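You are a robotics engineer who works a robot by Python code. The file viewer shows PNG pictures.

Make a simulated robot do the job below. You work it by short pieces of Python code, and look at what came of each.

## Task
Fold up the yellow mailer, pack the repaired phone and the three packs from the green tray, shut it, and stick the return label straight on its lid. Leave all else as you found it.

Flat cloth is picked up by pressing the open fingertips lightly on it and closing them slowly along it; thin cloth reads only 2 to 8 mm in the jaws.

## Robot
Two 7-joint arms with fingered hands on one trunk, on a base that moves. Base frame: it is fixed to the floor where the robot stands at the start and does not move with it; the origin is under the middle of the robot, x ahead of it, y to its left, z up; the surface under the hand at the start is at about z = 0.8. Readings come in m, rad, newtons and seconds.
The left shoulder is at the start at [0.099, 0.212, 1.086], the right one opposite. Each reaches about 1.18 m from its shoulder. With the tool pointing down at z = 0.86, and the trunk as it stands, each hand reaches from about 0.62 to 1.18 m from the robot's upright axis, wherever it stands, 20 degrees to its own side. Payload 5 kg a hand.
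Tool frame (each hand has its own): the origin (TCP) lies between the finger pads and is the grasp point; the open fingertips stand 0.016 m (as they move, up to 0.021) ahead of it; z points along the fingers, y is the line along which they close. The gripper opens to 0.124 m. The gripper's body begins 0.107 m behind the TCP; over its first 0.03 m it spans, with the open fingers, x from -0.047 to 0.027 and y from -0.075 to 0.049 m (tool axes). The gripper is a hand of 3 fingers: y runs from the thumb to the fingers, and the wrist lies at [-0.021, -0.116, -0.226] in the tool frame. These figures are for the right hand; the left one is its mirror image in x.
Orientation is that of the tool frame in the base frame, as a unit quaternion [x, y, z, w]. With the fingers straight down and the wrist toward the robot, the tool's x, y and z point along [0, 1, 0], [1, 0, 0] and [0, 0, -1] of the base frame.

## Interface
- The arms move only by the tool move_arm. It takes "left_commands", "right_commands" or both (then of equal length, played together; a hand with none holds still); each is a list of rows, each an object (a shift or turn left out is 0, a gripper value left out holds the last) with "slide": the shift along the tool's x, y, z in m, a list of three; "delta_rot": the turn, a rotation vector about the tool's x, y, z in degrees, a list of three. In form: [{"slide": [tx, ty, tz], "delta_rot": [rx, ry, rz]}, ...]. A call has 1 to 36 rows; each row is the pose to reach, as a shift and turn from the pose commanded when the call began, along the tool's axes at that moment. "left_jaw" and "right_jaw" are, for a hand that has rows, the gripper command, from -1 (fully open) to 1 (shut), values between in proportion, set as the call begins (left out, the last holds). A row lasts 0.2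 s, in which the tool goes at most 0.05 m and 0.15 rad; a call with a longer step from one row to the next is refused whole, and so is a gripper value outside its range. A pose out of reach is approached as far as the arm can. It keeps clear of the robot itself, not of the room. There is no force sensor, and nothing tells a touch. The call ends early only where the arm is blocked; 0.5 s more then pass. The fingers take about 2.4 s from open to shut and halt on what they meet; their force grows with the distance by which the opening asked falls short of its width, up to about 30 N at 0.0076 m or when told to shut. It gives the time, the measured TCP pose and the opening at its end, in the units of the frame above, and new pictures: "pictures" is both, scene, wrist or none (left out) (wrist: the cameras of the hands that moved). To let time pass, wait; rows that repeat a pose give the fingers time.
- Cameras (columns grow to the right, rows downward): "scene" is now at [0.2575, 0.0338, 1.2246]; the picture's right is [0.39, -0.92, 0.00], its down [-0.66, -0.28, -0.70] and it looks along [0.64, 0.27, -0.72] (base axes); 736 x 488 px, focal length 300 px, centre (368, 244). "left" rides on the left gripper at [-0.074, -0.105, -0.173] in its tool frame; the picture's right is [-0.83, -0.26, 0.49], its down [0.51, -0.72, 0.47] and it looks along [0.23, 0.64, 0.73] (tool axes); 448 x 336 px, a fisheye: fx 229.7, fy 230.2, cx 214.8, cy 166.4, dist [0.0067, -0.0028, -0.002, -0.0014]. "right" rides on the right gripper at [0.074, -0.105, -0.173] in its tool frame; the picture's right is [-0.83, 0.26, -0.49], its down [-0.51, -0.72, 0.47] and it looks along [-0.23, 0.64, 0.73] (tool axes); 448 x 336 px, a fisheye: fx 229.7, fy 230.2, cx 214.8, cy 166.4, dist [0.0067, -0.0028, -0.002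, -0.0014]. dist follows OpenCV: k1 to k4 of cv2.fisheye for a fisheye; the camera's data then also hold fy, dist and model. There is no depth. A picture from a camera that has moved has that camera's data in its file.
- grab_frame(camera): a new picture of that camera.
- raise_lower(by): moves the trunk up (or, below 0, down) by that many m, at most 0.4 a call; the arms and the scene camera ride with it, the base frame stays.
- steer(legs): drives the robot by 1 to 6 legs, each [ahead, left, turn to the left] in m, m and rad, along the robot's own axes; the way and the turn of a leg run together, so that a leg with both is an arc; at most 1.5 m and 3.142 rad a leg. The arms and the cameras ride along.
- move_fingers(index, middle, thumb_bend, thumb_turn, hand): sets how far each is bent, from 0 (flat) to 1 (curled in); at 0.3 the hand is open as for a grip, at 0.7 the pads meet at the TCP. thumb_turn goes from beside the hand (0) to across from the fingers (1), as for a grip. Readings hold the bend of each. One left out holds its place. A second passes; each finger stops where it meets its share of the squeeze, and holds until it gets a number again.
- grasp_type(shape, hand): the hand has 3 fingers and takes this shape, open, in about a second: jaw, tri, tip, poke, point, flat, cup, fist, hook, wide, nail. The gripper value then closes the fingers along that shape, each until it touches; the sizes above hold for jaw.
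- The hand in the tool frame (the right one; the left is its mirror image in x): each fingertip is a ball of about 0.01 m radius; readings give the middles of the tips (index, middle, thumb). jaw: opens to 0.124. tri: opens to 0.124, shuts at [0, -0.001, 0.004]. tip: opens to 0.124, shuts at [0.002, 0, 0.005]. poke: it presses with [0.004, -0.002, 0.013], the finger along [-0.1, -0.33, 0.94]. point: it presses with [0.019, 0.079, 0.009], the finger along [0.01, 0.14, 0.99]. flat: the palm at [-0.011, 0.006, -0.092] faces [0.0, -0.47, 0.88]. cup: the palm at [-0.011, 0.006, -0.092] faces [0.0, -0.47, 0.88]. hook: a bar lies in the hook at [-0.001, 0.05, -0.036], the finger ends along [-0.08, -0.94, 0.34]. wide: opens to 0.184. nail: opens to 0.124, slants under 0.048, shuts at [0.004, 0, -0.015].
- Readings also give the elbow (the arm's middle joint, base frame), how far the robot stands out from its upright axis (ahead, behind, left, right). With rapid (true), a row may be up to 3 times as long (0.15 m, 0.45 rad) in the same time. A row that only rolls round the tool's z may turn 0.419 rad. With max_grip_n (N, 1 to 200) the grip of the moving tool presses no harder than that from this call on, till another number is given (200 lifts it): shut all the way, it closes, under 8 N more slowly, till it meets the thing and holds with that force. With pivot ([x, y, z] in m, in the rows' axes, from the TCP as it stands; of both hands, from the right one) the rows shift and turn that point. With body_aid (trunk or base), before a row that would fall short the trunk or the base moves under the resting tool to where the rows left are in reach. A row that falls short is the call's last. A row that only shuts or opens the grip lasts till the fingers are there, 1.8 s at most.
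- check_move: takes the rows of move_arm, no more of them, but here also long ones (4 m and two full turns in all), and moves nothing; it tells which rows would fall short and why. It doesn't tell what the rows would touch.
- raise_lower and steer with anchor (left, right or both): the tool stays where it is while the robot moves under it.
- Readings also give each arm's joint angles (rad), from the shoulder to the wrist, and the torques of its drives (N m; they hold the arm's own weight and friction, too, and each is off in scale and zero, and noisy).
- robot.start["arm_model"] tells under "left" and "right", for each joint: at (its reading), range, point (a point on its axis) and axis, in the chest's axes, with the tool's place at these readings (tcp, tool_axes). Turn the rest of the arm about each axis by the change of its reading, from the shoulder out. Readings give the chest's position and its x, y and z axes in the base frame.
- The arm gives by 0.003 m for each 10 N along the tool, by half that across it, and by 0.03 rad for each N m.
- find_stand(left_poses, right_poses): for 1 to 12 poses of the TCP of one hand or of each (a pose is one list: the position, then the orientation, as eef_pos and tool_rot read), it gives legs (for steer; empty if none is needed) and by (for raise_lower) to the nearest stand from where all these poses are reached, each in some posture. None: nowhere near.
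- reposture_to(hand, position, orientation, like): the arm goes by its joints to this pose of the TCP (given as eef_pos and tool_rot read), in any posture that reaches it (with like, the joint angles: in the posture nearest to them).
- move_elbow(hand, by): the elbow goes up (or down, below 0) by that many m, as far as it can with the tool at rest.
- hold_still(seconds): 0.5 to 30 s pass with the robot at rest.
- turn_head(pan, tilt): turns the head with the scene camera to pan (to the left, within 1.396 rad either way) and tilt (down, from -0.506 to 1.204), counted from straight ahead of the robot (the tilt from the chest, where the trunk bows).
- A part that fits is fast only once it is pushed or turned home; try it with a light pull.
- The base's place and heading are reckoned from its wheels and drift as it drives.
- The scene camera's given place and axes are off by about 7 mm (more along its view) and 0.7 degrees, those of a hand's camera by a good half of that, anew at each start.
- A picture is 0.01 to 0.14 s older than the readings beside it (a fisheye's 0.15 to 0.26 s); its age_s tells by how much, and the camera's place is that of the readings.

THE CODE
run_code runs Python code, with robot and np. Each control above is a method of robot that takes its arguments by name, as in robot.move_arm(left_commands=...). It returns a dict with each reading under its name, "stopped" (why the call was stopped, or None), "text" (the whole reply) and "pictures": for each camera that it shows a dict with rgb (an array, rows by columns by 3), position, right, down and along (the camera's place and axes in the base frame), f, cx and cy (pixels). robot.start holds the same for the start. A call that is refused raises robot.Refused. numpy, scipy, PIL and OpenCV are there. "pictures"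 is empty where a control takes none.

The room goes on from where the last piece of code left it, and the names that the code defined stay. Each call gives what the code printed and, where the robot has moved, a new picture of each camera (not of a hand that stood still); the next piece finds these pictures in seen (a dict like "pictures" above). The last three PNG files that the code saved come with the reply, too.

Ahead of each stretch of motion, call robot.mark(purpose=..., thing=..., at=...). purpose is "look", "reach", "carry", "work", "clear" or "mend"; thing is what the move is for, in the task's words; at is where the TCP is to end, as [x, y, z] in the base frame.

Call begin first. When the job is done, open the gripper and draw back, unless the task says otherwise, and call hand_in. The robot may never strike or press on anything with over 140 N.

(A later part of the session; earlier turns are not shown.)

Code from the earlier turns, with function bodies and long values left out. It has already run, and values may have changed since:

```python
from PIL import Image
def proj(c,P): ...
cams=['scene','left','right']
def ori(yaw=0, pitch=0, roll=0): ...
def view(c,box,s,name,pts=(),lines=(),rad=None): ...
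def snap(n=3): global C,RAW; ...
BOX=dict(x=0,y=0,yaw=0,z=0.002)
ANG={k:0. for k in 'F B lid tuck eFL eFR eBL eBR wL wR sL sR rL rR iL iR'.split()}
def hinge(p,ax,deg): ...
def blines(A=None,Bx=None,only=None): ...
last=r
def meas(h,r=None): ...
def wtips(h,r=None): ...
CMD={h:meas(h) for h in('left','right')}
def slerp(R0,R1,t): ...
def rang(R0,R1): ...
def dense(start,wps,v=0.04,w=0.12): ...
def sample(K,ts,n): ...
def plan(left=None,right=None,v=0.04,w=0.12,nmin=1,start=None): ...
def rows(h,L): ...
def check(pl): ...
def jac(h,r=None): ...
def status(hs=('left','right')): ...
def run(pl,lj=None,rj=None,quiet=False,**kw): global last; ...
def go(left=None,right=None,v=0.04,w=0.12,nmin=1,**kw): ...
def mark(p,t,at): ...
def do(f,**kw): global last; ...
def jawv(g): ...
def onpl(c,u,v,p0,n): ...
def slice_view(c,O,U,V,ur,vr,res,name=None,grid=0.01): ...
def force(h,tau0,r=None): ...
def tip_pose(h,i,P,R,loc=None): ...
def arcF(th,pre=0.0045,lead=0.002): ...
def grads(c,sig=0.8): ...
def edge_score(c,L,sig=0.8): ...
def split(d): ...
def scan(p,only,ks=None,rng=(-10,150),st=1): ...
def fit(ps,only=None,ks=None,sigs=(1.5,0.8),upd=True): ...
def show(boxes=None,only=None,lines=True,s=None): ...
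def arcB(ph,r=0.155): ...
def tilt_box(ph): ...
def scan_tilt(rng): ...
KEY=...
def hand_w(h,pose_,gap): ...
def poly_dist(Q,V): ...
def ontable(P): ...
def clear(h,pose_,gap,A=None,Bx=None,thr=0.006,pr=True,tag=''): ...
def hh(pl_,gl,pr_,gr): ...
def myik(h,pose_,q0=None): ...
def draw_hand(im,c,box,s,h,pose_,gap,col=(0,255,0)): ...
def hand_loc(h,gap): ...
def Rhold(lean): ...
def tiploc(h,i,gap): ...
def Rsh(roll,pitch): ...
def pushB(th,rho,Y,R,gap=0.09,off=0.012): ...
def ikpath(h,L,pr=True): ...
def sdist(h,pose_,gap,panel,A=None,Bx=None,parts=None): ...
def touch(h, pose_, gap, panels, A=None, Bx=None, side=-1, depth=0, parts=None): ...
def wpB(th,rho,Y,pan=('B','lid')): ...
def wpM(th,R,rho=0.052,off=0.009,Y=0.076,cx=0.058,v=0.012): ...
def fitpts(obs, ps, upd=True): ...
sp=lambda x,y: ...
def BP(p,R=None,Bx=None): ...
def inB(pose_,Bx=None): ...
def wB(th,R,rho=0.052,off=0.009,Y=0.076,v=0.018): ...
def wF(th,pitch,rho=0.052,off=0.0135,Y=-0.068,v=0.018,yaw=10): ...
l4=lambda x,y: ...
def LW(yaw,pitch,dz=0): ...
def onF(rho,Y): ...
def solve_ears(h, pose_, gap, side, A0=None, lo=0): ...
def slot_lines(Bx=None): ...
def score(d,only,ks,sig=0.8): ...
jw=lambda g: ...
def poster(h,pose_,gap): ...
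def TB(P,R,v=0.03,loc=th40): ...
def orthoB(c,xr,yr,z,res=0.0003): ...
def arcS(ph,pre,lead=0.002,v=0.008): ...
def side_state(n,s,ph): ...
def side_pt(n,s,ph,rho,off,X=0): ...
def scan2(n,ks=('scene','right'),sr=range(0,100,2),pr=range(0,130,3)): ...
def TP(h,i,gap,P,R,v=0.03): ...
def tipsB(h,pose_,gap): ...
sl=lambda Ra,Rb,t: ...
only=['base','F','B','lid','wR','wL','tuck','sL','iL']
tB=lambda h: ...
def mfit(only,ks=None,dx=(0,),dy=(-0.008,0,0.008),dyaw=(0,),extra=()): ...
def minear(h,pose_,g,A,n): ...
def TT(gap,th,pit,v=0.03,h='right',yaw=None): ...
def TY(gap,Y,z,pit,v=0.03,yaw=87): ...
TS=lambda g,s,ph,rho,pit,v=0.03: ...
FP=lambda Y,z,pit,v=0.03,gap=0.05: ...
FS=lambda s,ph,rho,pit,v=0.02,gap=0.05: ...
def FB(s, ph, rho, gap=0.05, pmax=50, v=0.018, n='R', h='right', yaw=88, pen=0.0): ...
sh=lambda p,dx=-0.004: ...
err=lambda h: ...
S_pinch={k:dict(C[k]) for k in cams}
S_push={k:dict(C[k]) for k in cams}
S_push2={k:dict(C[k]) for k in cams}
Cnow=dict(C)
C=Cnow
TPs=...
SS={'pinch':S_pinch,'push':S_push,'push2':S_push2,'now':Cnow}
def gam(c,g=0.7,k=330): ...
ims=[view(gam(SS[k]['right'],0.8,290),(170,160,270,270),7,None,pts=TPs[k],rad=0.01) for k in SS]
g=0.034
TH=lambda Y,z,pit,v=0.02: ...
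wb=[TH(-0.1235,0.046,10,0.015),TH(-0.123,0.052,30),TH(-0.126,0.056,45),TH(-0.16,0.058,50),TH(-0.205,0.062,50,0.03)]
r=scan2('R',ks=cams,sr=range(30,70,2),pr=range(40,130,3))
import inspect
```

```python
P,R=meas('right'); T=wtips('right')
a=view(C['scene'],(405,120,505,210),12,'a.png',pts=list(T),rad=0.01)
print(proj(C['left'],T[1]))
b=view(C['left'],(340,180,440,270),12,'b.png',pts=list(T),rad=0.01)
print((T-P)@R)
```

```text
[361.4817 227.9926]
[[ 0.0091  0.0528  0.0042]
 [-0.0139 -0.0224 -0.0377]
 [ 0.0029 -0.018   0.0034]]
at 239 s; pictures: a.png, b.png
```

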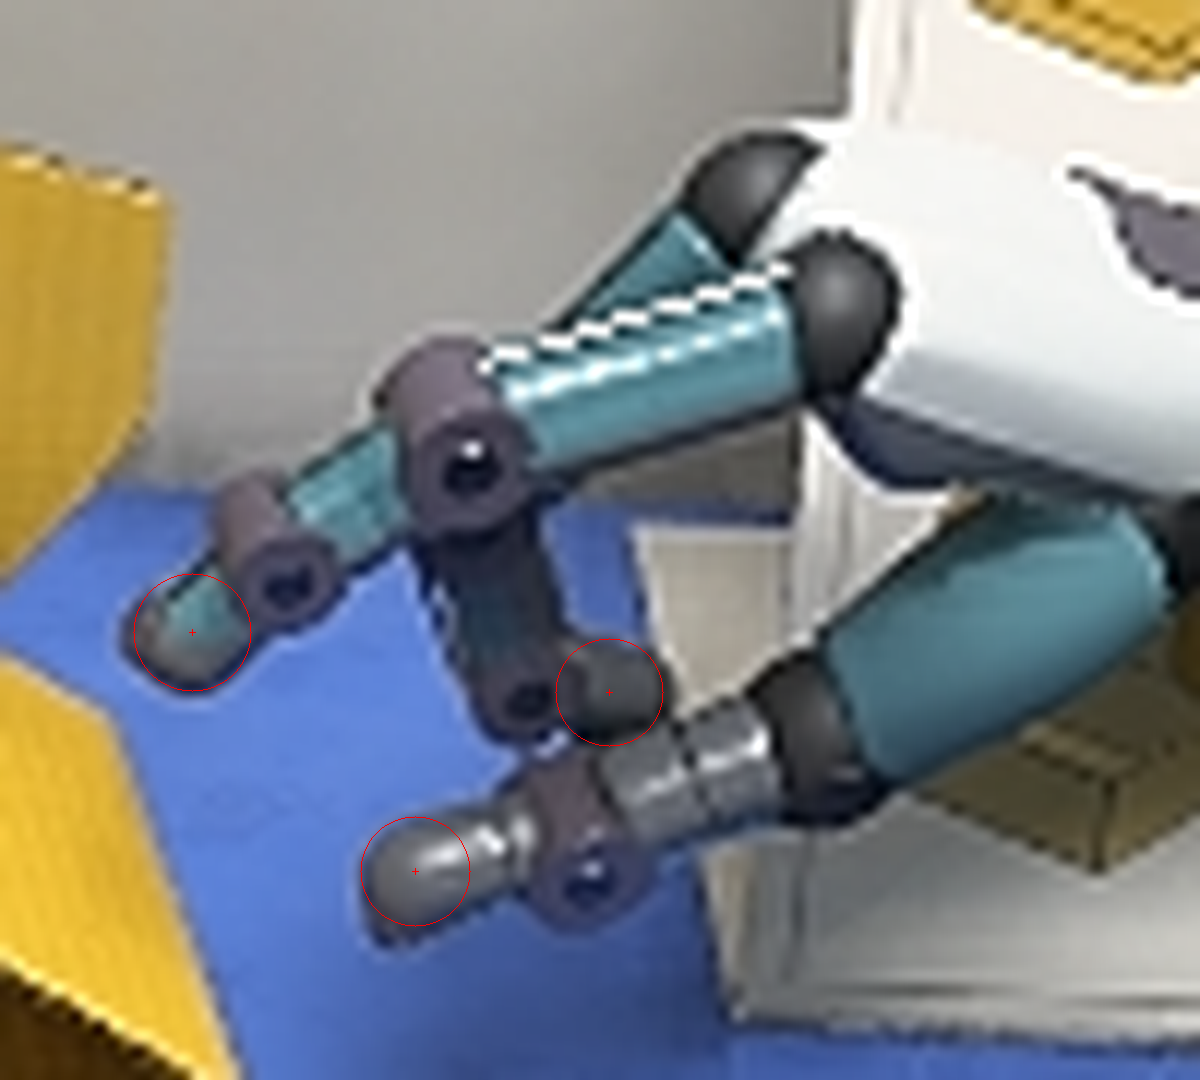

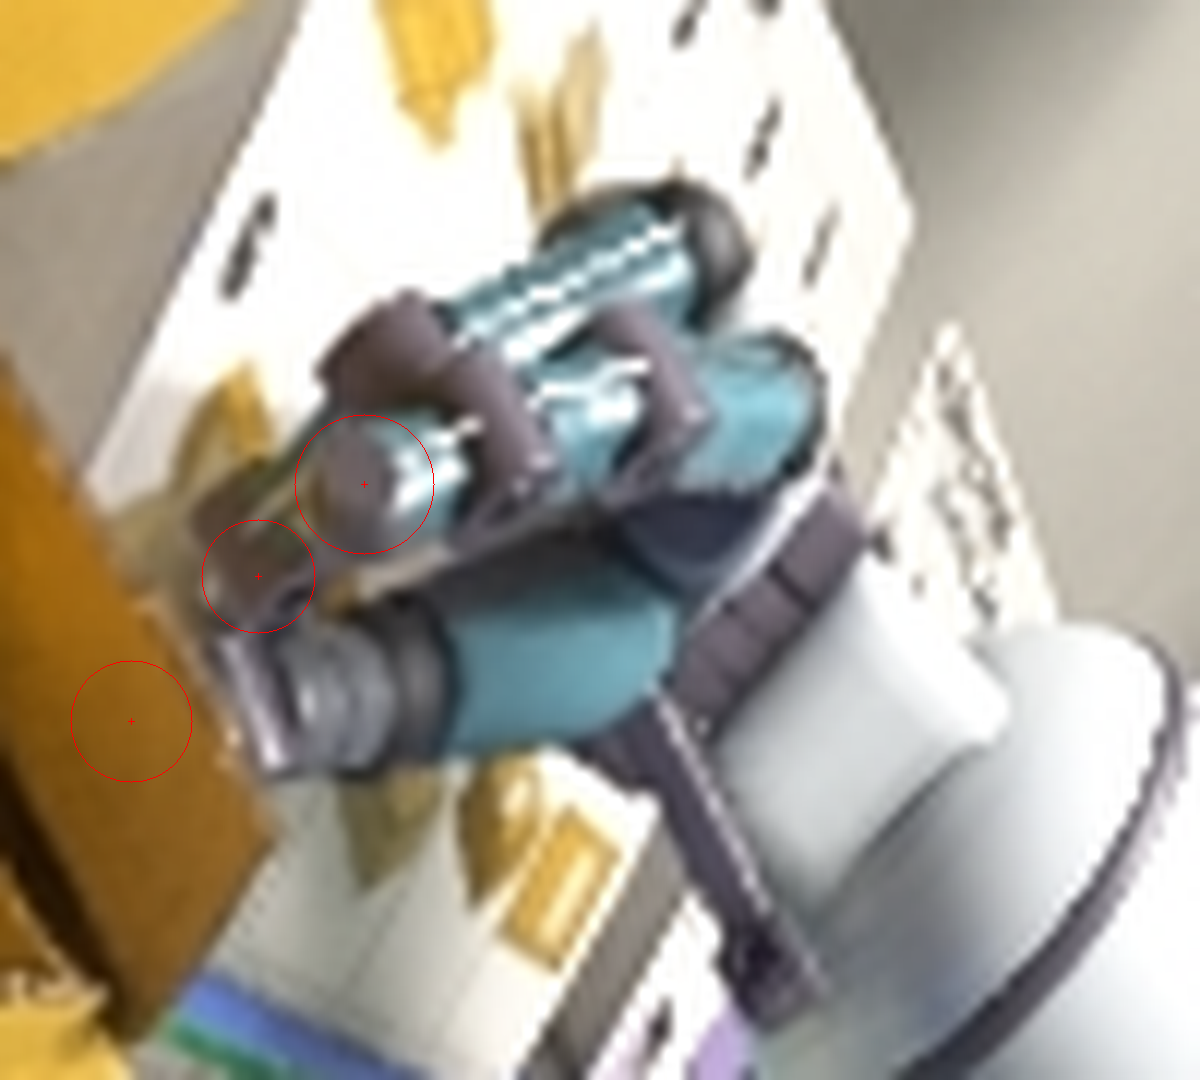

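```python
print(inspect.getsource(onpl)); print(KEY)
def tl(px,x):
    uv=np.array(px)/12+[405,120]; Q=onpl(C['scene'],uv,P+R[:,0]*x,R[:,0]); return ((Q-P)@R).round(4)
for nm,px,x in [('mdDIP',(527,703),-0.005),('mdDIP2',(527,703),-0.007),('ixDIP',(290,585),0.018),('ixPIP',(472,460),0.020),('thIP',(590,880),0.013),('mdMCP',(750,195),-0.016),('ixMCP',(835,310),0.009),('ixtip',(185,635),0.009),('mdtip',(617,690),-0.014),('thtip',(415,875),0.003),('thMCP',(815,750),0.003),('md2 low a',(440,650),-0.015),('md2 low b',(415,560),-0.015),('mdDIPlow',(478,720),-0.005)]:
    print(nm,tl(px,x))
```

```text
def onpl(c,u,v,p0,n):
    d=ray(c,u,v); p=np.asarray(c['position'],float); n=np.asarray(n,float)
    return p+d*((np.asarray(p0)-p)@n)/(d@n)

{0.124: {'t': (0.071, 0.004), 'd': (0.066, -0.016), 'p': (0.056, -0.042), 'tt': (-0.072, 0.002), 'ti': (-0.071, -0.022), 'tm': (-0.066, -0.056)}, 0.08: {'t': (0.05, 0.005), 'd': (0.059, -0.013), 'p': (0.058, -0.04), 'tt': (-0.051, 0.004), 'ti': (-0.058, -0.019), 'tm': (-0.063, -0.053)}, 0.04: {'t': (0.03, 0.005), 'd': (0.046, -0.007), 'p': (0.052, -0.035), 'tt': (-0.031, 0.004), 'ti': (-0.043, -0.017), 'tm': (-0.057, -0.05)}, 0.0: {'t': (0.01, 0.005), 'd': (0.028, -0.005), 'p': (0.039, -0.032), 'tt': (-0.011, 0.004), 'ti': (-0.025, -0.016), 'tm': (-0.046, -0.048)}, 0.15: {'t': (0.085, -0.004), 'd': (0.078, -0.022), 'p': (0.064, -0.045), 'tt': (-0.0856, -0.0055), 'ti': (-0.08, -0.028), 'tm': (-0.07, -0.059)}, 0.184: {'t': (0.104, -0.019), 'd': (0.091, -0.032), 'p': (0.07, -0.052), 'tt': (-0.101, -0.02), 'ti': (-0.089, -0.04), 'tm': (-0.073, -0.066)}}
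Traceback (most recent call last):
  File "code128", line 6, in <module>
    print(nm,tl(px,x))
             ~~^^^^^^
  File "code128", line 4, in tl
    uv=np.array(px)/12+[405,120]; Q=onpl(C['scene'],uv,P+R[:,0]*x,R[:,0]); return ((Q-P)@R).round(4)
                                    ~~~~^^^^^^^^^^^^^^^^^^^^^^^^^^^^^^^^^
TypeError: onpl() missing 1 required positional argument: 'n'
at 239 s; pictures: none, as the robot has not moved
```

```python
def tl(px,x):
    uv=np.array(px)/12+[405,120]; Q=onpl(C['scene'],uv[0],uv[1],P+R[:,0]*x,R[:,0]); return ((Q-P)@R).round(4)
for nm,px,x in [('mdDIP',(527,703),-0.005),('mdDIP2',(527,703),-0.007),('ixDIP',(290,585),0.018),('ixPIP',(472,460),0.020),('thIP',(590,880),0.013),('mdMCP',(750,195),-0.016),('ixMCP',(835,310),0.009),('ixtip',(185,635),0.009),('mdtip',(617,690),-0.014),('thtip',(415,875),0.003),('thMCP',(815,750),0.003),('md2 low a',(440,650),-0.015),('md2 low b',(415,560),-0.015),('mdDIPlow',(478,720),-0.005)]:
    print(nm,tl(px,x))
```

```text
mdDIP [-0.005  -0.0077 -0.0272]
mdDIP2 [-0.007  -0.0092 -0.027 ]
ixDIP [ 0.018   0.0549 -0.0135]
ixPIP [ 0.02    0.0552 -0.0462]
thIP [ 0.013  -0.0329 -0.0196]
mdMCP [-0.016   0.0409 -0.0986]
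ixMCP [ 0.009   0.0313 -0.0994]
ixtip [0.009  0.0531 0.0054]
mdtip [-0.014  -0.0231 -0.0389]
thtip [ 0.003  -0.0186  0.0039]
thMCP [ 0.003  -0.0445 -0.0599]
md2 low a [-0.015   0.0046 -0.0203]
md2 low b [-0.015   0.0226 -0.0262]
mdDIPlow [-0.005  -0.0048 -0.0193]
at 239 s; pictures: none, as the robot has not moved
```

```python
TH=np.array([0.003,-0.018,0.0034]); IX=np.array([0.009,0.0528,0.0042]); HUB=np.array([-0.015,-0.0085,-0.027])
def rimhand(h,ib=0.42):
    s=np.array([-1 if h=='left' else 1,1,1]); gi=2*(0.071-0.1525*(ib-0.3)-0.0103); gs=sorted(KEY)
    g=lambda k:[np.interp(gi,gs,[KEY[x][k][i] for x in gs]) for i in(0,1)]
    t,d,p,k=[.009,*g('t')],[.009,*g('d')],[.009,*g('p')],[.009,0.031,-0.099]
    cap=[('ix3',t,d,.010,.01),('ix2',d,p,.01,.0115),('ix1',p,k,.0115,.013),('palm',k,[0.005,-0.035,-0.14],.016,.024),
         ('hub',[-.022,-.0085,-.027],[-.008,-.0085,-.027],.009,.009),('md3',HUB,[-.014,-.0224,-.0377],.009,.01),('md2',HUB,[-.016,.024,-.040],.009,.0105),('md1',[-.016,.024,-.040],[-.016,.041,-.0986],.0115,.013),('palm',[-.016,.041,-.0986],[-.024,-0.035,-0.14],.016,.024),
         ('th3',TH,[.003,-.033,-.0196],.0105,.012),('th2',[.003,-.033,-.0196],[.003,-.0445,-.06],.012,.014),('th1',[.003,-.0445,-.06],[.002,-.04,-.108],.017,.02),
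         ('wrist',[-.015,-.05,-.155],[-.021,-.116,-.226],.035,.045),('cam',[.074,-.108,-.18],[.074,-.11,-.185],.02,.02)]
    Pp=[];Rr=[];Nn=[]
    for nm,A,B,r0,r1 in cap:
        A=np.array(A)*s;B=np.array(B)*s; n=max(2,int(np.linalg.norm(B-A)/0.005)+1)
        for f in np.linspace(0,1,n): Pp.append(A+f*(B-A));Rr.append(r0+f*(r1-r0));Nn.append(nm)
    return np.array(Pp),np.array(Rr),np.array(Nn)
_hand_loc2=hand_loc
def hand_loc(h,gap):
    if isinstance(gap,tuple): return rimhand(h,gap[1])
    return _hand_loc2(h,gap)
def asym(p,h='right'):
    sx=-1 if h=='left' else 1
    return (p[0]-p[1]@np.array([0.003*sx,0.0174,0]),p[1],*p[2:])
def THP(Y,z,pit,v=0.02,X=-0.004,h='right',yaw=88):
    sx=-1 if h=='left' else 1; R=ori(yaw*sx,pit)
    return (*BP(np.array([X,Y,z])-R@(TH*[sx,1,1]),R),v)
def locB(p,loc): q=inB(p[:2]); return (q[0]+q[1]@loc).round(4)
for s,ph,rho in [(44,95,0.045),(50,97,0.045),(66,95,0.045),(78,98,0.045),(90,102,0.045)]:
    p,pit,d=FB(s,ph,rho); p=asym(p); A=dict(sR=s,rR=ph*.3,iR=ph*.7)
    print(s,ph,pit,d,'ix',locB(p,IX),'th',locB(p,TH),'hub',locB(p,HUB),poster('right',p,('r',0.42))); clear('right',p,('r',.42),A)
print('now',locB(CMD['right'],IX),locB(CMD['right'],TH),poster('right',CMD['right'],('r',.42)))
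for z,pit in [(0.046,31),(0.052,15),(0.057,0),(0.059,-10),(0.059,-20)]:
    p=THP(-0.1205,z,pit); ix=locB(p,IX); d=ix[1:]-[-0.1025,0.0725]; ph=90+np.degrees(np.arctan2(-d[1],d[0])+np.arcsin(0.0115/np.linalg.norm(d)))
    print(pit,'ix',ix,'hub',locB(p,HUB),'phi',ph.round(),'rho',np.sqrt(d@d-0.0115**2).round(4)); clear('right',p,('r',.42),dict(sR=90,rR=60,iR=ph-60)); print(hh(CMD['left'],0.127,p,('r',.42)))
```

```text
44 95 0.5 -0.0018 ix [-0.01   -0.1327  0.0969] th [-0.0065 -0.2037  0.097 ] hub [ 0.0118 -0.1951  0.1275] ('th3', 0.104)
 right ['ix3-iR(out) -0']
50 97 0.5 0.0029 ix [-0.01   -0.1215  0.0979] th [-0.0065 -0.1925  0.0981] hub [ 0.0118 -0.1839  0.1285] ('th3', 0.112)
 right ['ix3-iR(out) -0']
66 95 50.0 0.0144 ix [-0.01   -0.0967  0.0991] th [-0.0056 -0.143   0.0454] hub [ 0.0118 -0.1608  0.0722] ('wrist', 0.002)
 right ['th3-sR(out) 1', 'ix3-iR(out) -0']
78 98 39.0 0.0133 ix [-0.01   -0.076   0.0923] th [-0.006  -0.1317  0.0484] hub [ 0.0116 -0.144   0.078 ] ('wrist', 0.03)
 right ['th3-sR(out) -0', 'ix3-iR(out) -0']
90 102 26.0 0.0133 ix [-0.01   -0.0576  0.0803] th [-0.0062 -0.1218  0.05  ] hub [ 0.0116 -0.1272  0.0815] ('wrist', 0.06)
 right ['th3-eFR(out) 3', 'th3-eBR(out) 6', 'th3-sR(out) -0', 'ix3-iR(out) -0']
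now [-0.0119 -0.1516  0.1226] [-0.0065 -0.1978  0.0689] ('wrist', 0.001)
31 ix [-0.0079 -0.0592  0.0818] hub [ 0.0137 -0.1286  0.077 ] phi 93.0 rho 0.0428
 right ['th3-eFR(out) 2', 'th3-eBR(out) 4', 'th3-sR(out) -2', 'ix3-iR(out) -4']
('th3', 'ix3', 0.144)
15 ix [-0.0076 -0.0517  0.0696] hub [ 0.014  -0.1198  0.0838] phi 106.0 rho 0.0496
 right ['th3-eFR(out) 2', 'th3-eBR(out) 4', 'th3-sR(out) -2', 'hub-rR(out) 5', 'ix3-iR(out) -4']
('th3', 'ix3', 0.134)
0 ix [-0.0075 -0.0495  0.0562] hub [ 0.0143 -0.1116  0.0874] phi 119.0 rho 0.0542
 right ['th3-eFR(out) 3', 'th3-eBR(out) 4', 'th3-sR(out) -2', 'md2-rR(out) 4', 'ix3-iR(out) -4']
('th3', 'ix3', 0.127)
-10 ix [-0.0076 -0.0507  0.0459] hub [ 0.0145 -0.1065  0.0873] phi 129.0 rho 0.0571
 right ['th3-eFR(out) 4', 'th3-eBR(out) 5', 'th3-sR(out) -2', 'hub-rR(out) 2', 'ix3-iR(out) -4']
('th3', 'ix3', 0.123)
-20 ix [-0.0077 -0.0541  0.034 ] hub [ 0.0147 -0.1018  0.0843] phi 139.0 rho 0.0608
 right ['wrist-tuck(in) 1', 'th3-eFR(out) 4', 'th3-eBR(out) 5', 'th3-sR(out) -2', 'hub-rR(out) -1', 'ix3-iR(out) -3']
('th3', 'ix2', 0.118)
at 239 s; pictures: none, as the robot has not moved
```

```python
print(mfit(only,dy=(-0.004,0,0.004)))
def THP(Y,z,pit,v=0.02,X=-0.008,h='right',yaw=88,roll=0):
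    sx=-1 if h=='left' else 1; R=ori(yaw*sx,pit,roll*sx)
    return (*BP(np.array([X,Y,z])-R@(TH*[sx,1,1]),R),v)
def IXP(Y,z,pit,v=0.02,X=-0.012,h='right',yaw=88,roll=0):
    sx=-1 if h=='left' else 1; R=ori(yaw*sx,pit,roll*sx)
    return (*BP(np.array([X,Y,z])-R@(IX*[sx,1,1]),R),v)
wp=[IXP(-0.130,0.104,45,0.025),IXP(-0.1215,0.098,45,0.018),IXP(-0.0967,0.099,46,0.018),IXP(-0.076,0.0923,39,0.018),THP(-0.1218,0.050,26,0.018,roll=-1),THP(-0.1212,0.054,12,0.018,roll=-2),THP(-0.1212,0.059,-3,0.018,roll=-4)]
fin=THP(-0.1212,0.0595,-20,0.018,roll=-5)
pl=plan(right=wp,w=0.09); print(len(pl['right']))
for p in wp+[fin]:
    print('ix',locB(p,IX),'th',locB(p,TH),'hub',locB(p,HUB),poster('right',p,('r',0.42)),clear('right',p,('r',.42),dict(sR=0,rR=0,iR=0),thr=0.02,pr=False))
check(plan(right=wp+[fin],w=0.09))
```

```text
[(993.2, {'x': 0.029, 'y': -0.0017, 'yaw': 0.3463}), (992.6, {'x': 0.029, 'y': -0.0015, 'yaw': 0.2709}), (991.7, {'x': 0.029, 'y': -0.0021, 'yaw': 0.3652})]
13
ix [-0.012 -0.13   0.104] th [-0.0078 -0.1808  0.0545] hub [ 0.0097 -0.1962  0.0827] ('wrist', 0.013) []
ix [-0.012  -0.1215  0.098 ] th [-0.0078 -0.1723  0.0485] hub [ 0.0097 -0.1877  0.0767] ('wrist', 0.011) []
ix [-0.012  -0.0967  0.099 ] th [-0.0077 -0.1466  0.0486] hub [ 0.0097 -0.1625  0.0766] ('wrist', 0.013) []
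ix [-0.012  -0.076   0.0923] th [-0.0079 -0.1317  0.0484] hub [ 0.0096 -0.1441  0.078 ] ('wrist', 0.031) ['th3-eFR(out) 13', 'th3-eBR(out) 15']
ix [-0.0117 -0.0576  0.0802] th [-0.008  -0.1218  0.05  ] hub [ 0.0093 -0.1273  0.0818] ('wrist', 0.065) ['th3-eFR(out) 3', 'th3-eBR(out) 7']
ix [-0.0115 -0.0516  0.0677] th [-0.008  -0.1212  0.054 ] hub [ 0.009  -0.1189  0.0863] ('wrist', 0.098) ['th3-eFR(out) 3', 'th3-eBR(out) 6']
ix [-0.0115 -0.0504  0.0541] th [-0.008  -0.1212  0.059 ] hub [ 0.0082 -0.1106  0.09  ] ('wrist', 0.14) ['th3-eFR(out) 3', 'th3-eBR(out) 8']
ix [-0.0116 -0.055   0.034 ] th [-0.008  -0.1212  0.0595] hub [ 0.008  -0.1019  0.0862] ('th3', 0.163) ['wrist-tuck(in) 19', 'th3-eFR(out) 4', 'th3-eBR(out) 8']
every row is in reach
right fingertips at the last pose, as now bent (base frame): [[0.687, 0.487, 0.833], [0.726, 0.442, 0.902], [0.717, 0.427, 0.859]]
at 239 s; pictures: scene
```

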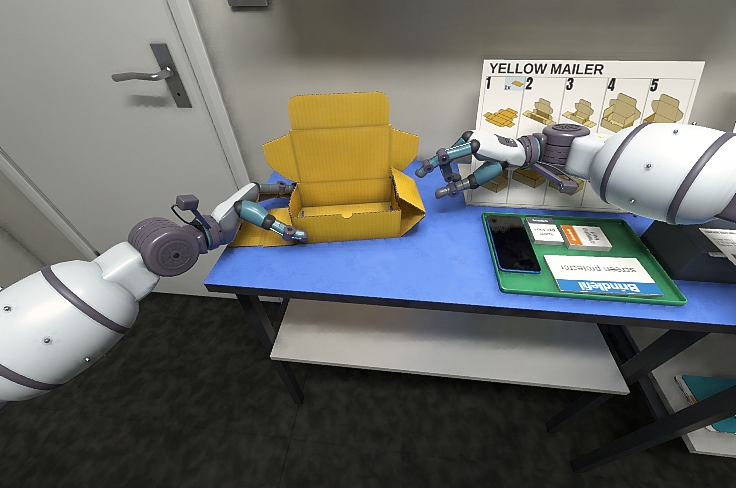

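```python
mark('work','yellow mailer: right side wall',wp[-1][0])
tau0=last['right_joint torques']
run(pl); print(tB('right')); print(locB(meas('right'),HUB))
snap(3); ANG.update(sR=89,rR=45,iR=75); show(lines=False,boxes={'scene':(270,110,470,270)})
```

```text
right tcp [ 0.0259 -0.1046  0.0613] err mm [ 0.9  0.2 -0.4] rot err deg [-0.  -0.2 -0.1] gap 0.0586 bend [0.39, 1.0, 0.66, 1.0]
   tips [[0.0182, -0.0457, 0.0551], [0.0339, -0.1098, 0.1327], [0.0261, -0.1184, 0.059]] q [ 2.6   0.7  -2.14  1.65 -0.82  0.8   2.16] tau [42.86, -5.07, 17.71, -4.02, 1.29, -1.23, -0.07] elbow [-0.28 -0.5   0.42]
[[-0.011  -0.0439  0.0551]
 [ 0.0043 -0.1082  0.1327]
 [-0.0036 -0.1167  0.059 ]]
[ 0.009  -0.1104  0.0897]
at 244 s; pictures: scene, right, a.png, b.png, c.png
```

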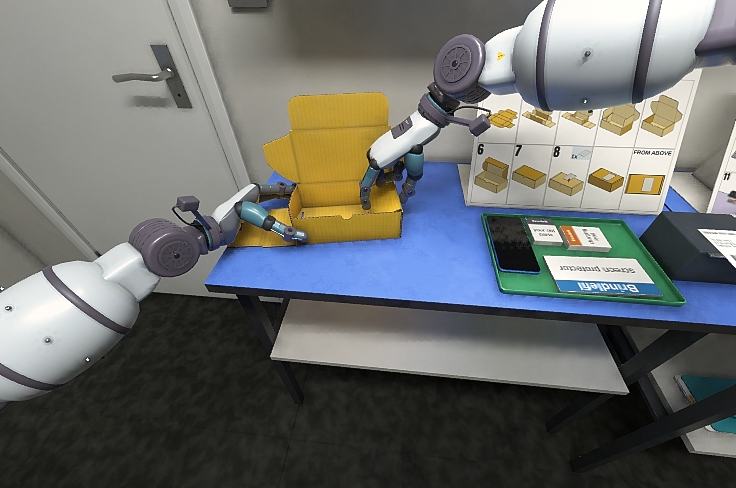

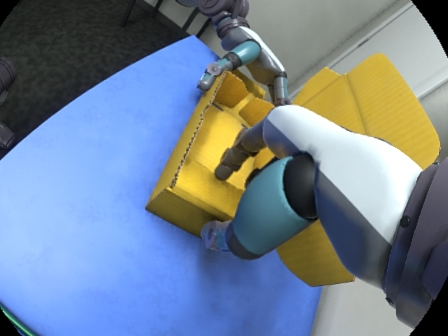

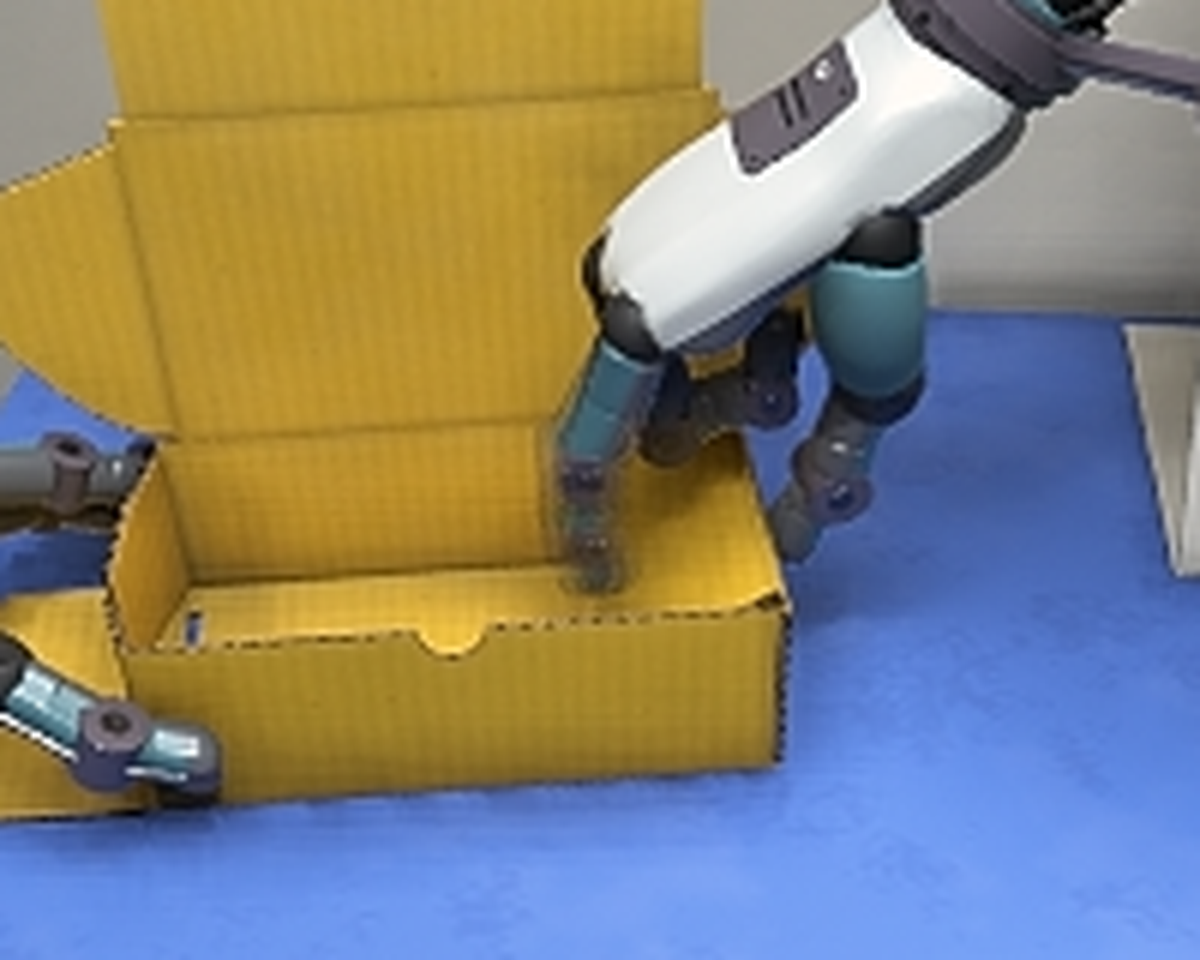

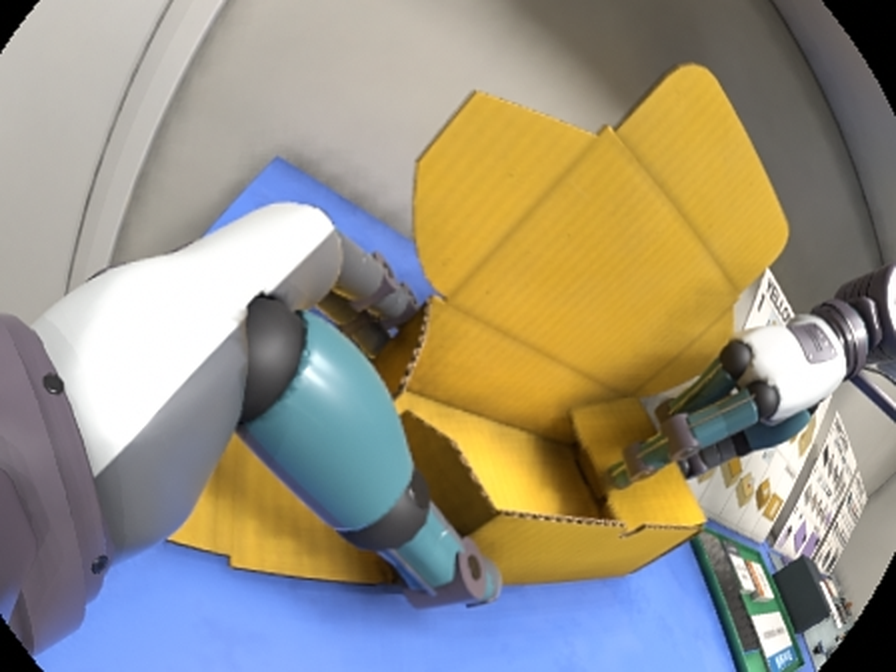

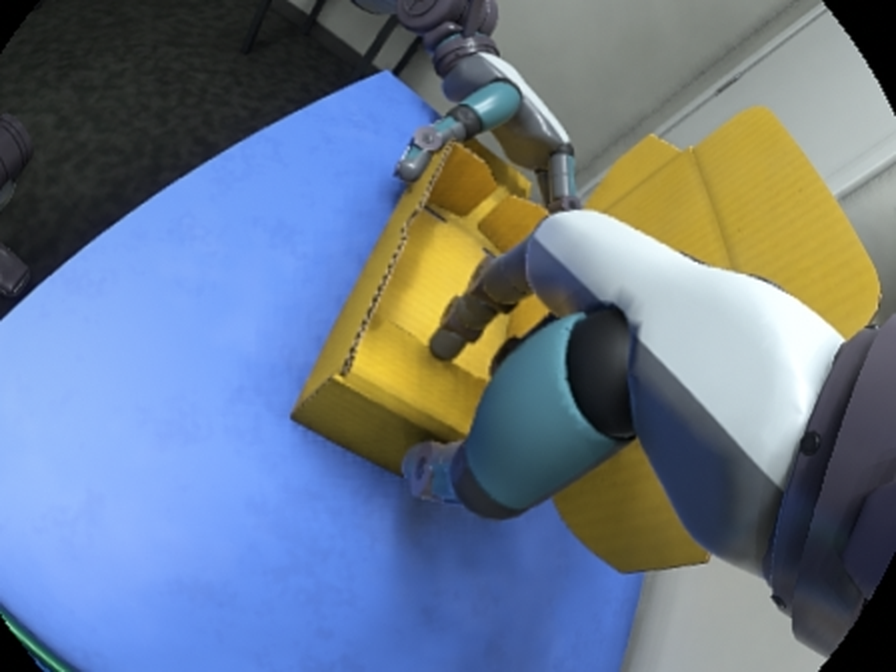

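```python
do('move_fingers',middle=0.86,hand='right'); status(['right']); print(tB('right')); P,R=meas('right'); print(((wtips('right')-P)@R).round(4))
snap(2); show(lines=False,boxes={'scene':(330,130,450,250),'left':(260,150,420,290),'right':(130,100,330,280)})
```

```text
right tcp [ 0.0267 -0.1061  0.0621] err mm [ 1.7 -1.2  0.4] rot err deg [ 0.1 -0.2 -0.2] gap 0.056 bend [0.41, 0.9, 0.67, 1.0]
   tips [[0.0195, -0.0523, 0.0542], [0.0355, -0.1178, 0.1117], [0.0264, -0.1221, 0.0592]] q [ 2.6   0.7  -2.14  1.65 -0.82  0.8   2.16] tau [42.6, -5.69, 17.82, -3.71, 1.47, -1.37, -0.16] elbow [-0.28 -0.5   0.42]
[[-0.0098 -0.0506  0.0542]
 [ 0.0058 -0.1161  0.1117]
 [-0.0033 -0.1204  0.0592]]
[[ 0.0093  0.0538  0.0045]
 [-0.0128 -0.0139 -0.0481]
 [ 0.     -0.0159  0.0037]]
at 245 s; pictures: scene, right, a.png, b.png, c.png
```

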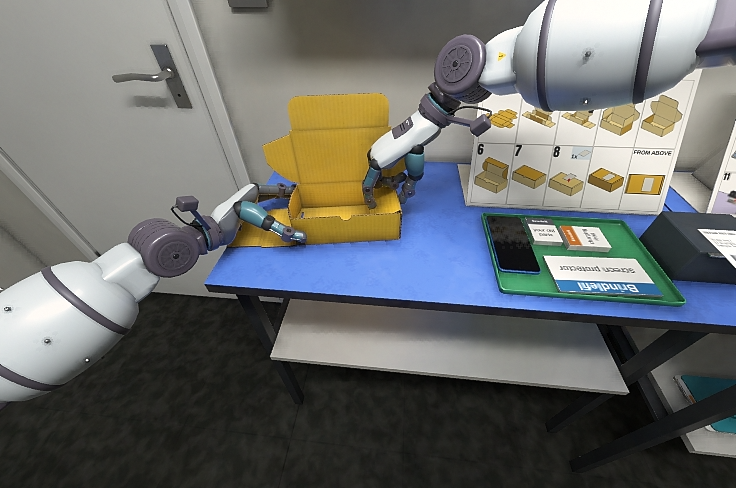

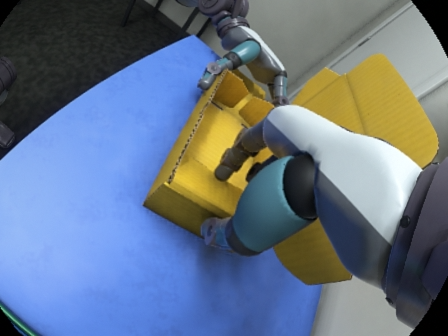

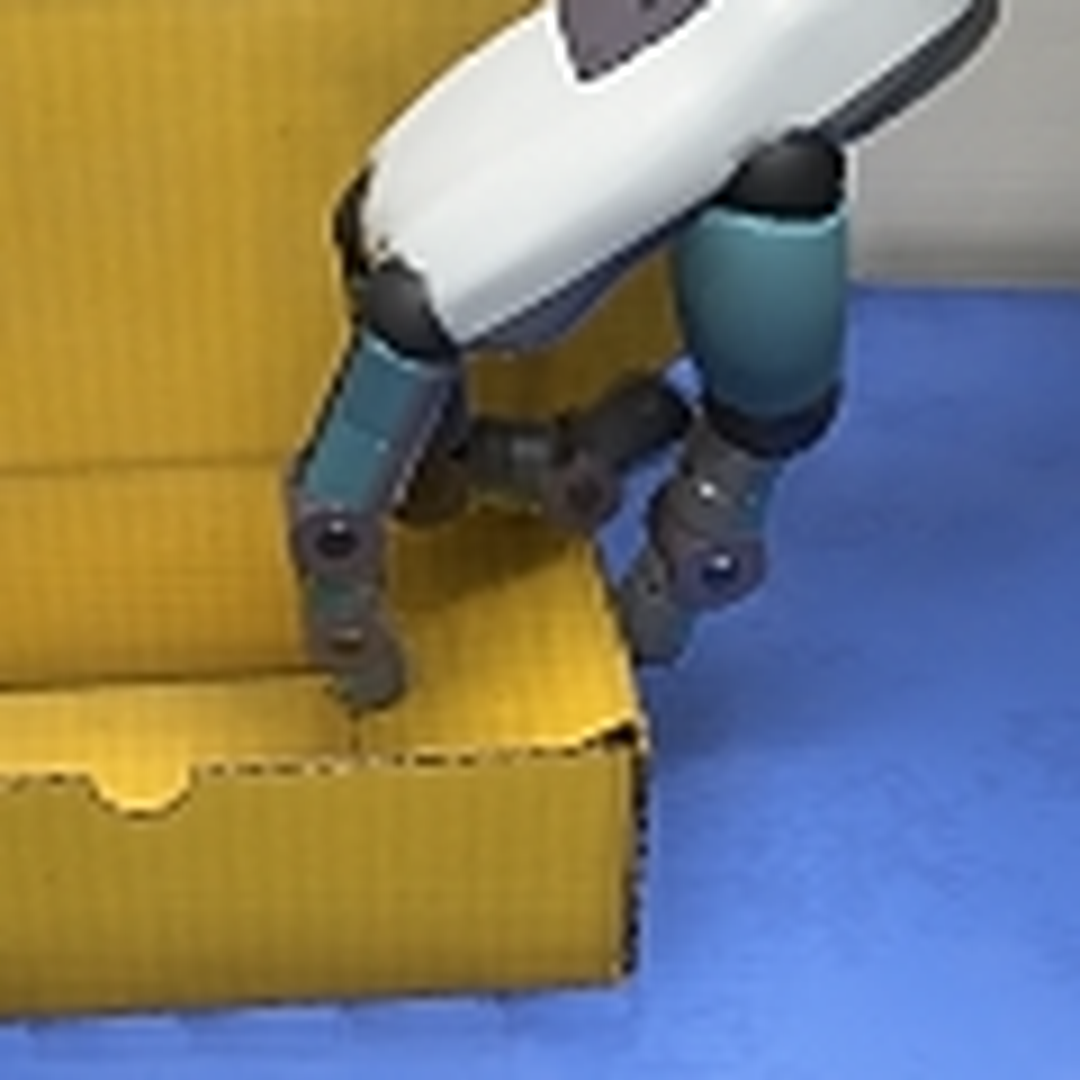

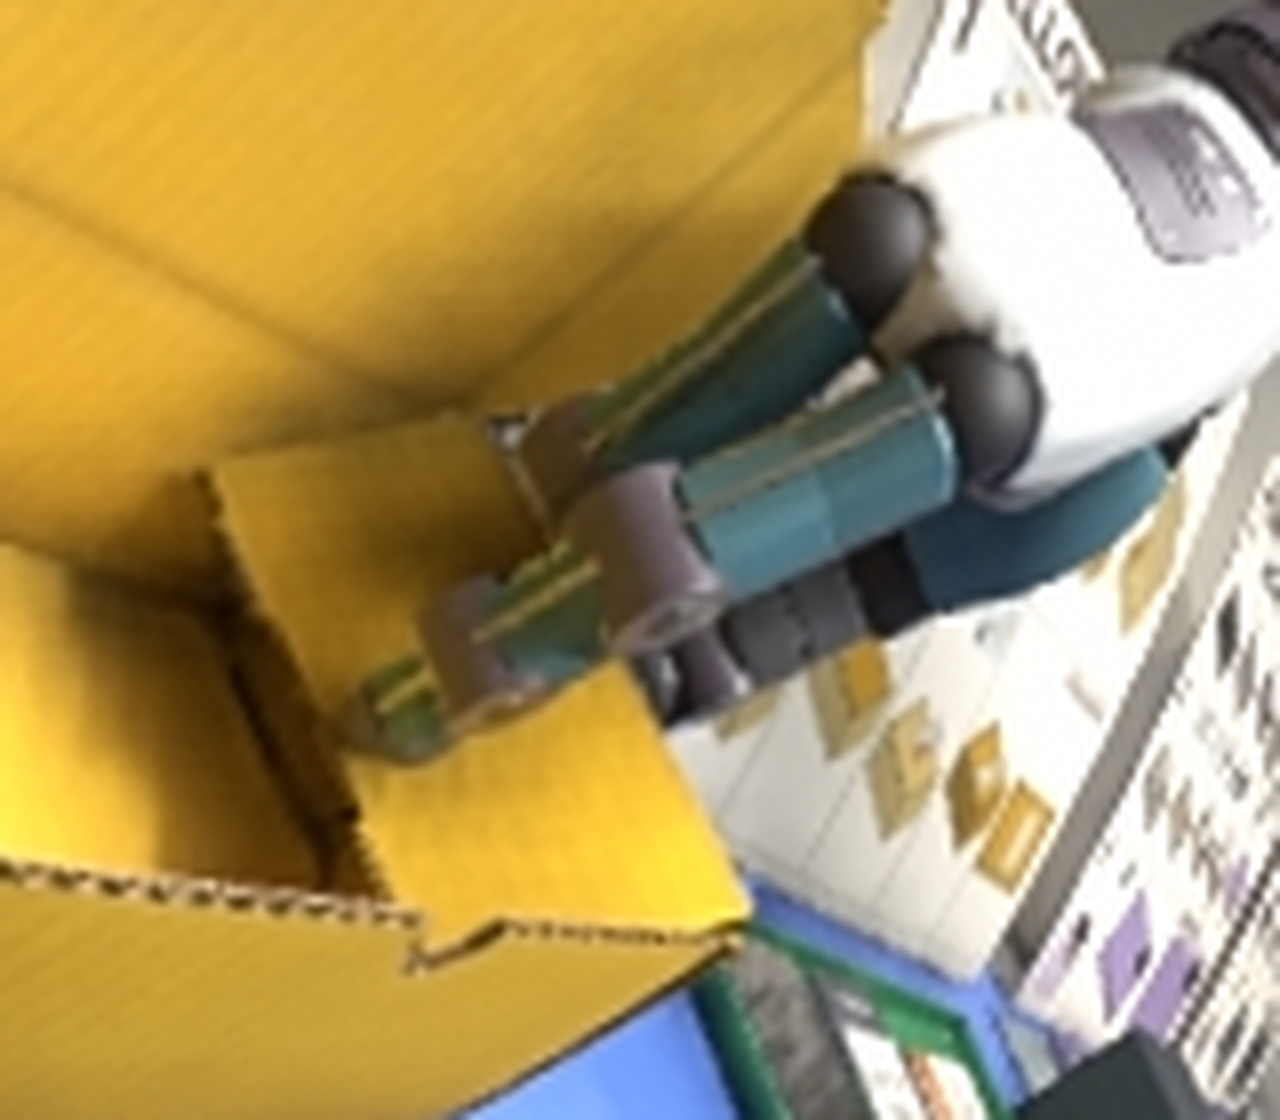

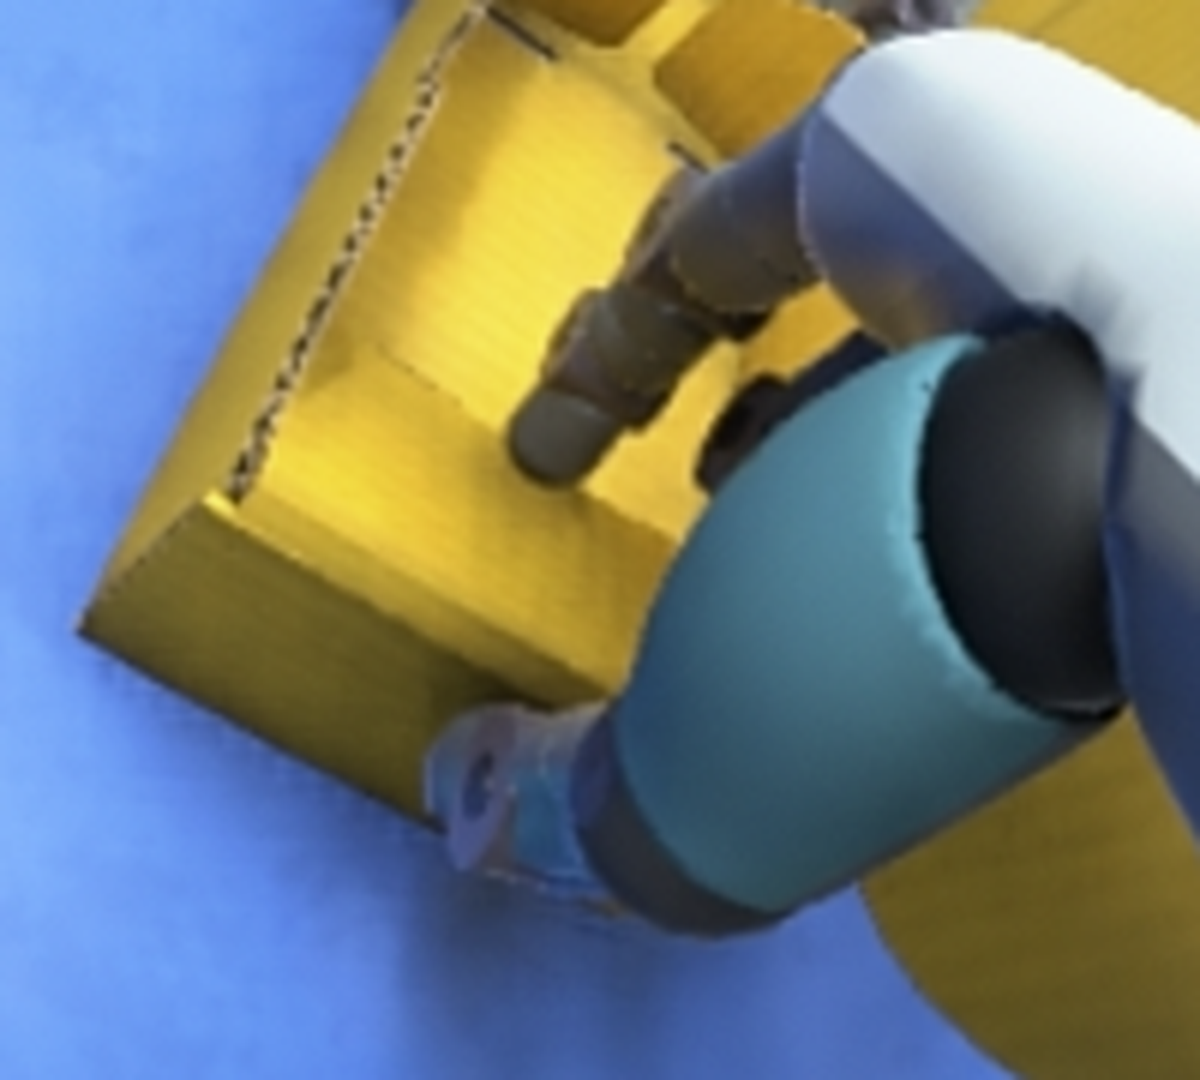

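```python
def tl(px,x,s=9,o=(330,130)):
    uv=np.array(px)/s+o; Q=onpl(C['scene'],uv[0],uv[1],P+R[:,0]*x,R[:,0]); return ((Q-P)@R).round(4)
for nm,px,x in [('mdDIP',(585,492),-0.004),('mdtip',(650,410),-0.013),('mdPIP',(432,485),-0.008),('ixtip',(372,670),0.009),('thtip',(655,630),0.0),('thIP',(718,565),0.011)]:
    print(nm,tl(px,x))
print(mfit(only,dy=(-0.004,0,0.004),extra=('F','B')))
print(fit(['sR','rR','iR'],['sR','rR','iR']))
show(only=['base','F','B','sR','rR','iR'],boxes={'scene':(330,130,450,250),'left':(260,150,420,290),'right':(130,100,330,280)})
```

```text
mdDIP [-0.004  -0.     -0.0311]
mdtip [-0.013  -0.0154 -0.0453]
mdPIP [-0.008   0.0341 -0.0334]
ixtip [0.009  0.0507 0.0051]
thtip [ 0.     -0.0162  0.0078]
thIP [ 0.011  -0.0283 -0.0195]
[(922.3, {'x': 0.0274, 'y': -0.0058, 'yaw': -0.1462, 'F': 94.2643, 'B': 89.4046}), (919.9, {'x': 0.027, 'y': -0.0001, 'yaw': -0.7567, 'F': 94.0922, 'B': 90.3085}), (915.7, {'x': 0.0275, 'y': -0.0001, 'yaw': -0.6779, 'F': 94.2062, 'B': 90.4799})]
{'sR': 91.3977, 'rR': 41.5786, 'iR': 79.8782}
at 245 s; pictures: a.png, b.png, c.png
```

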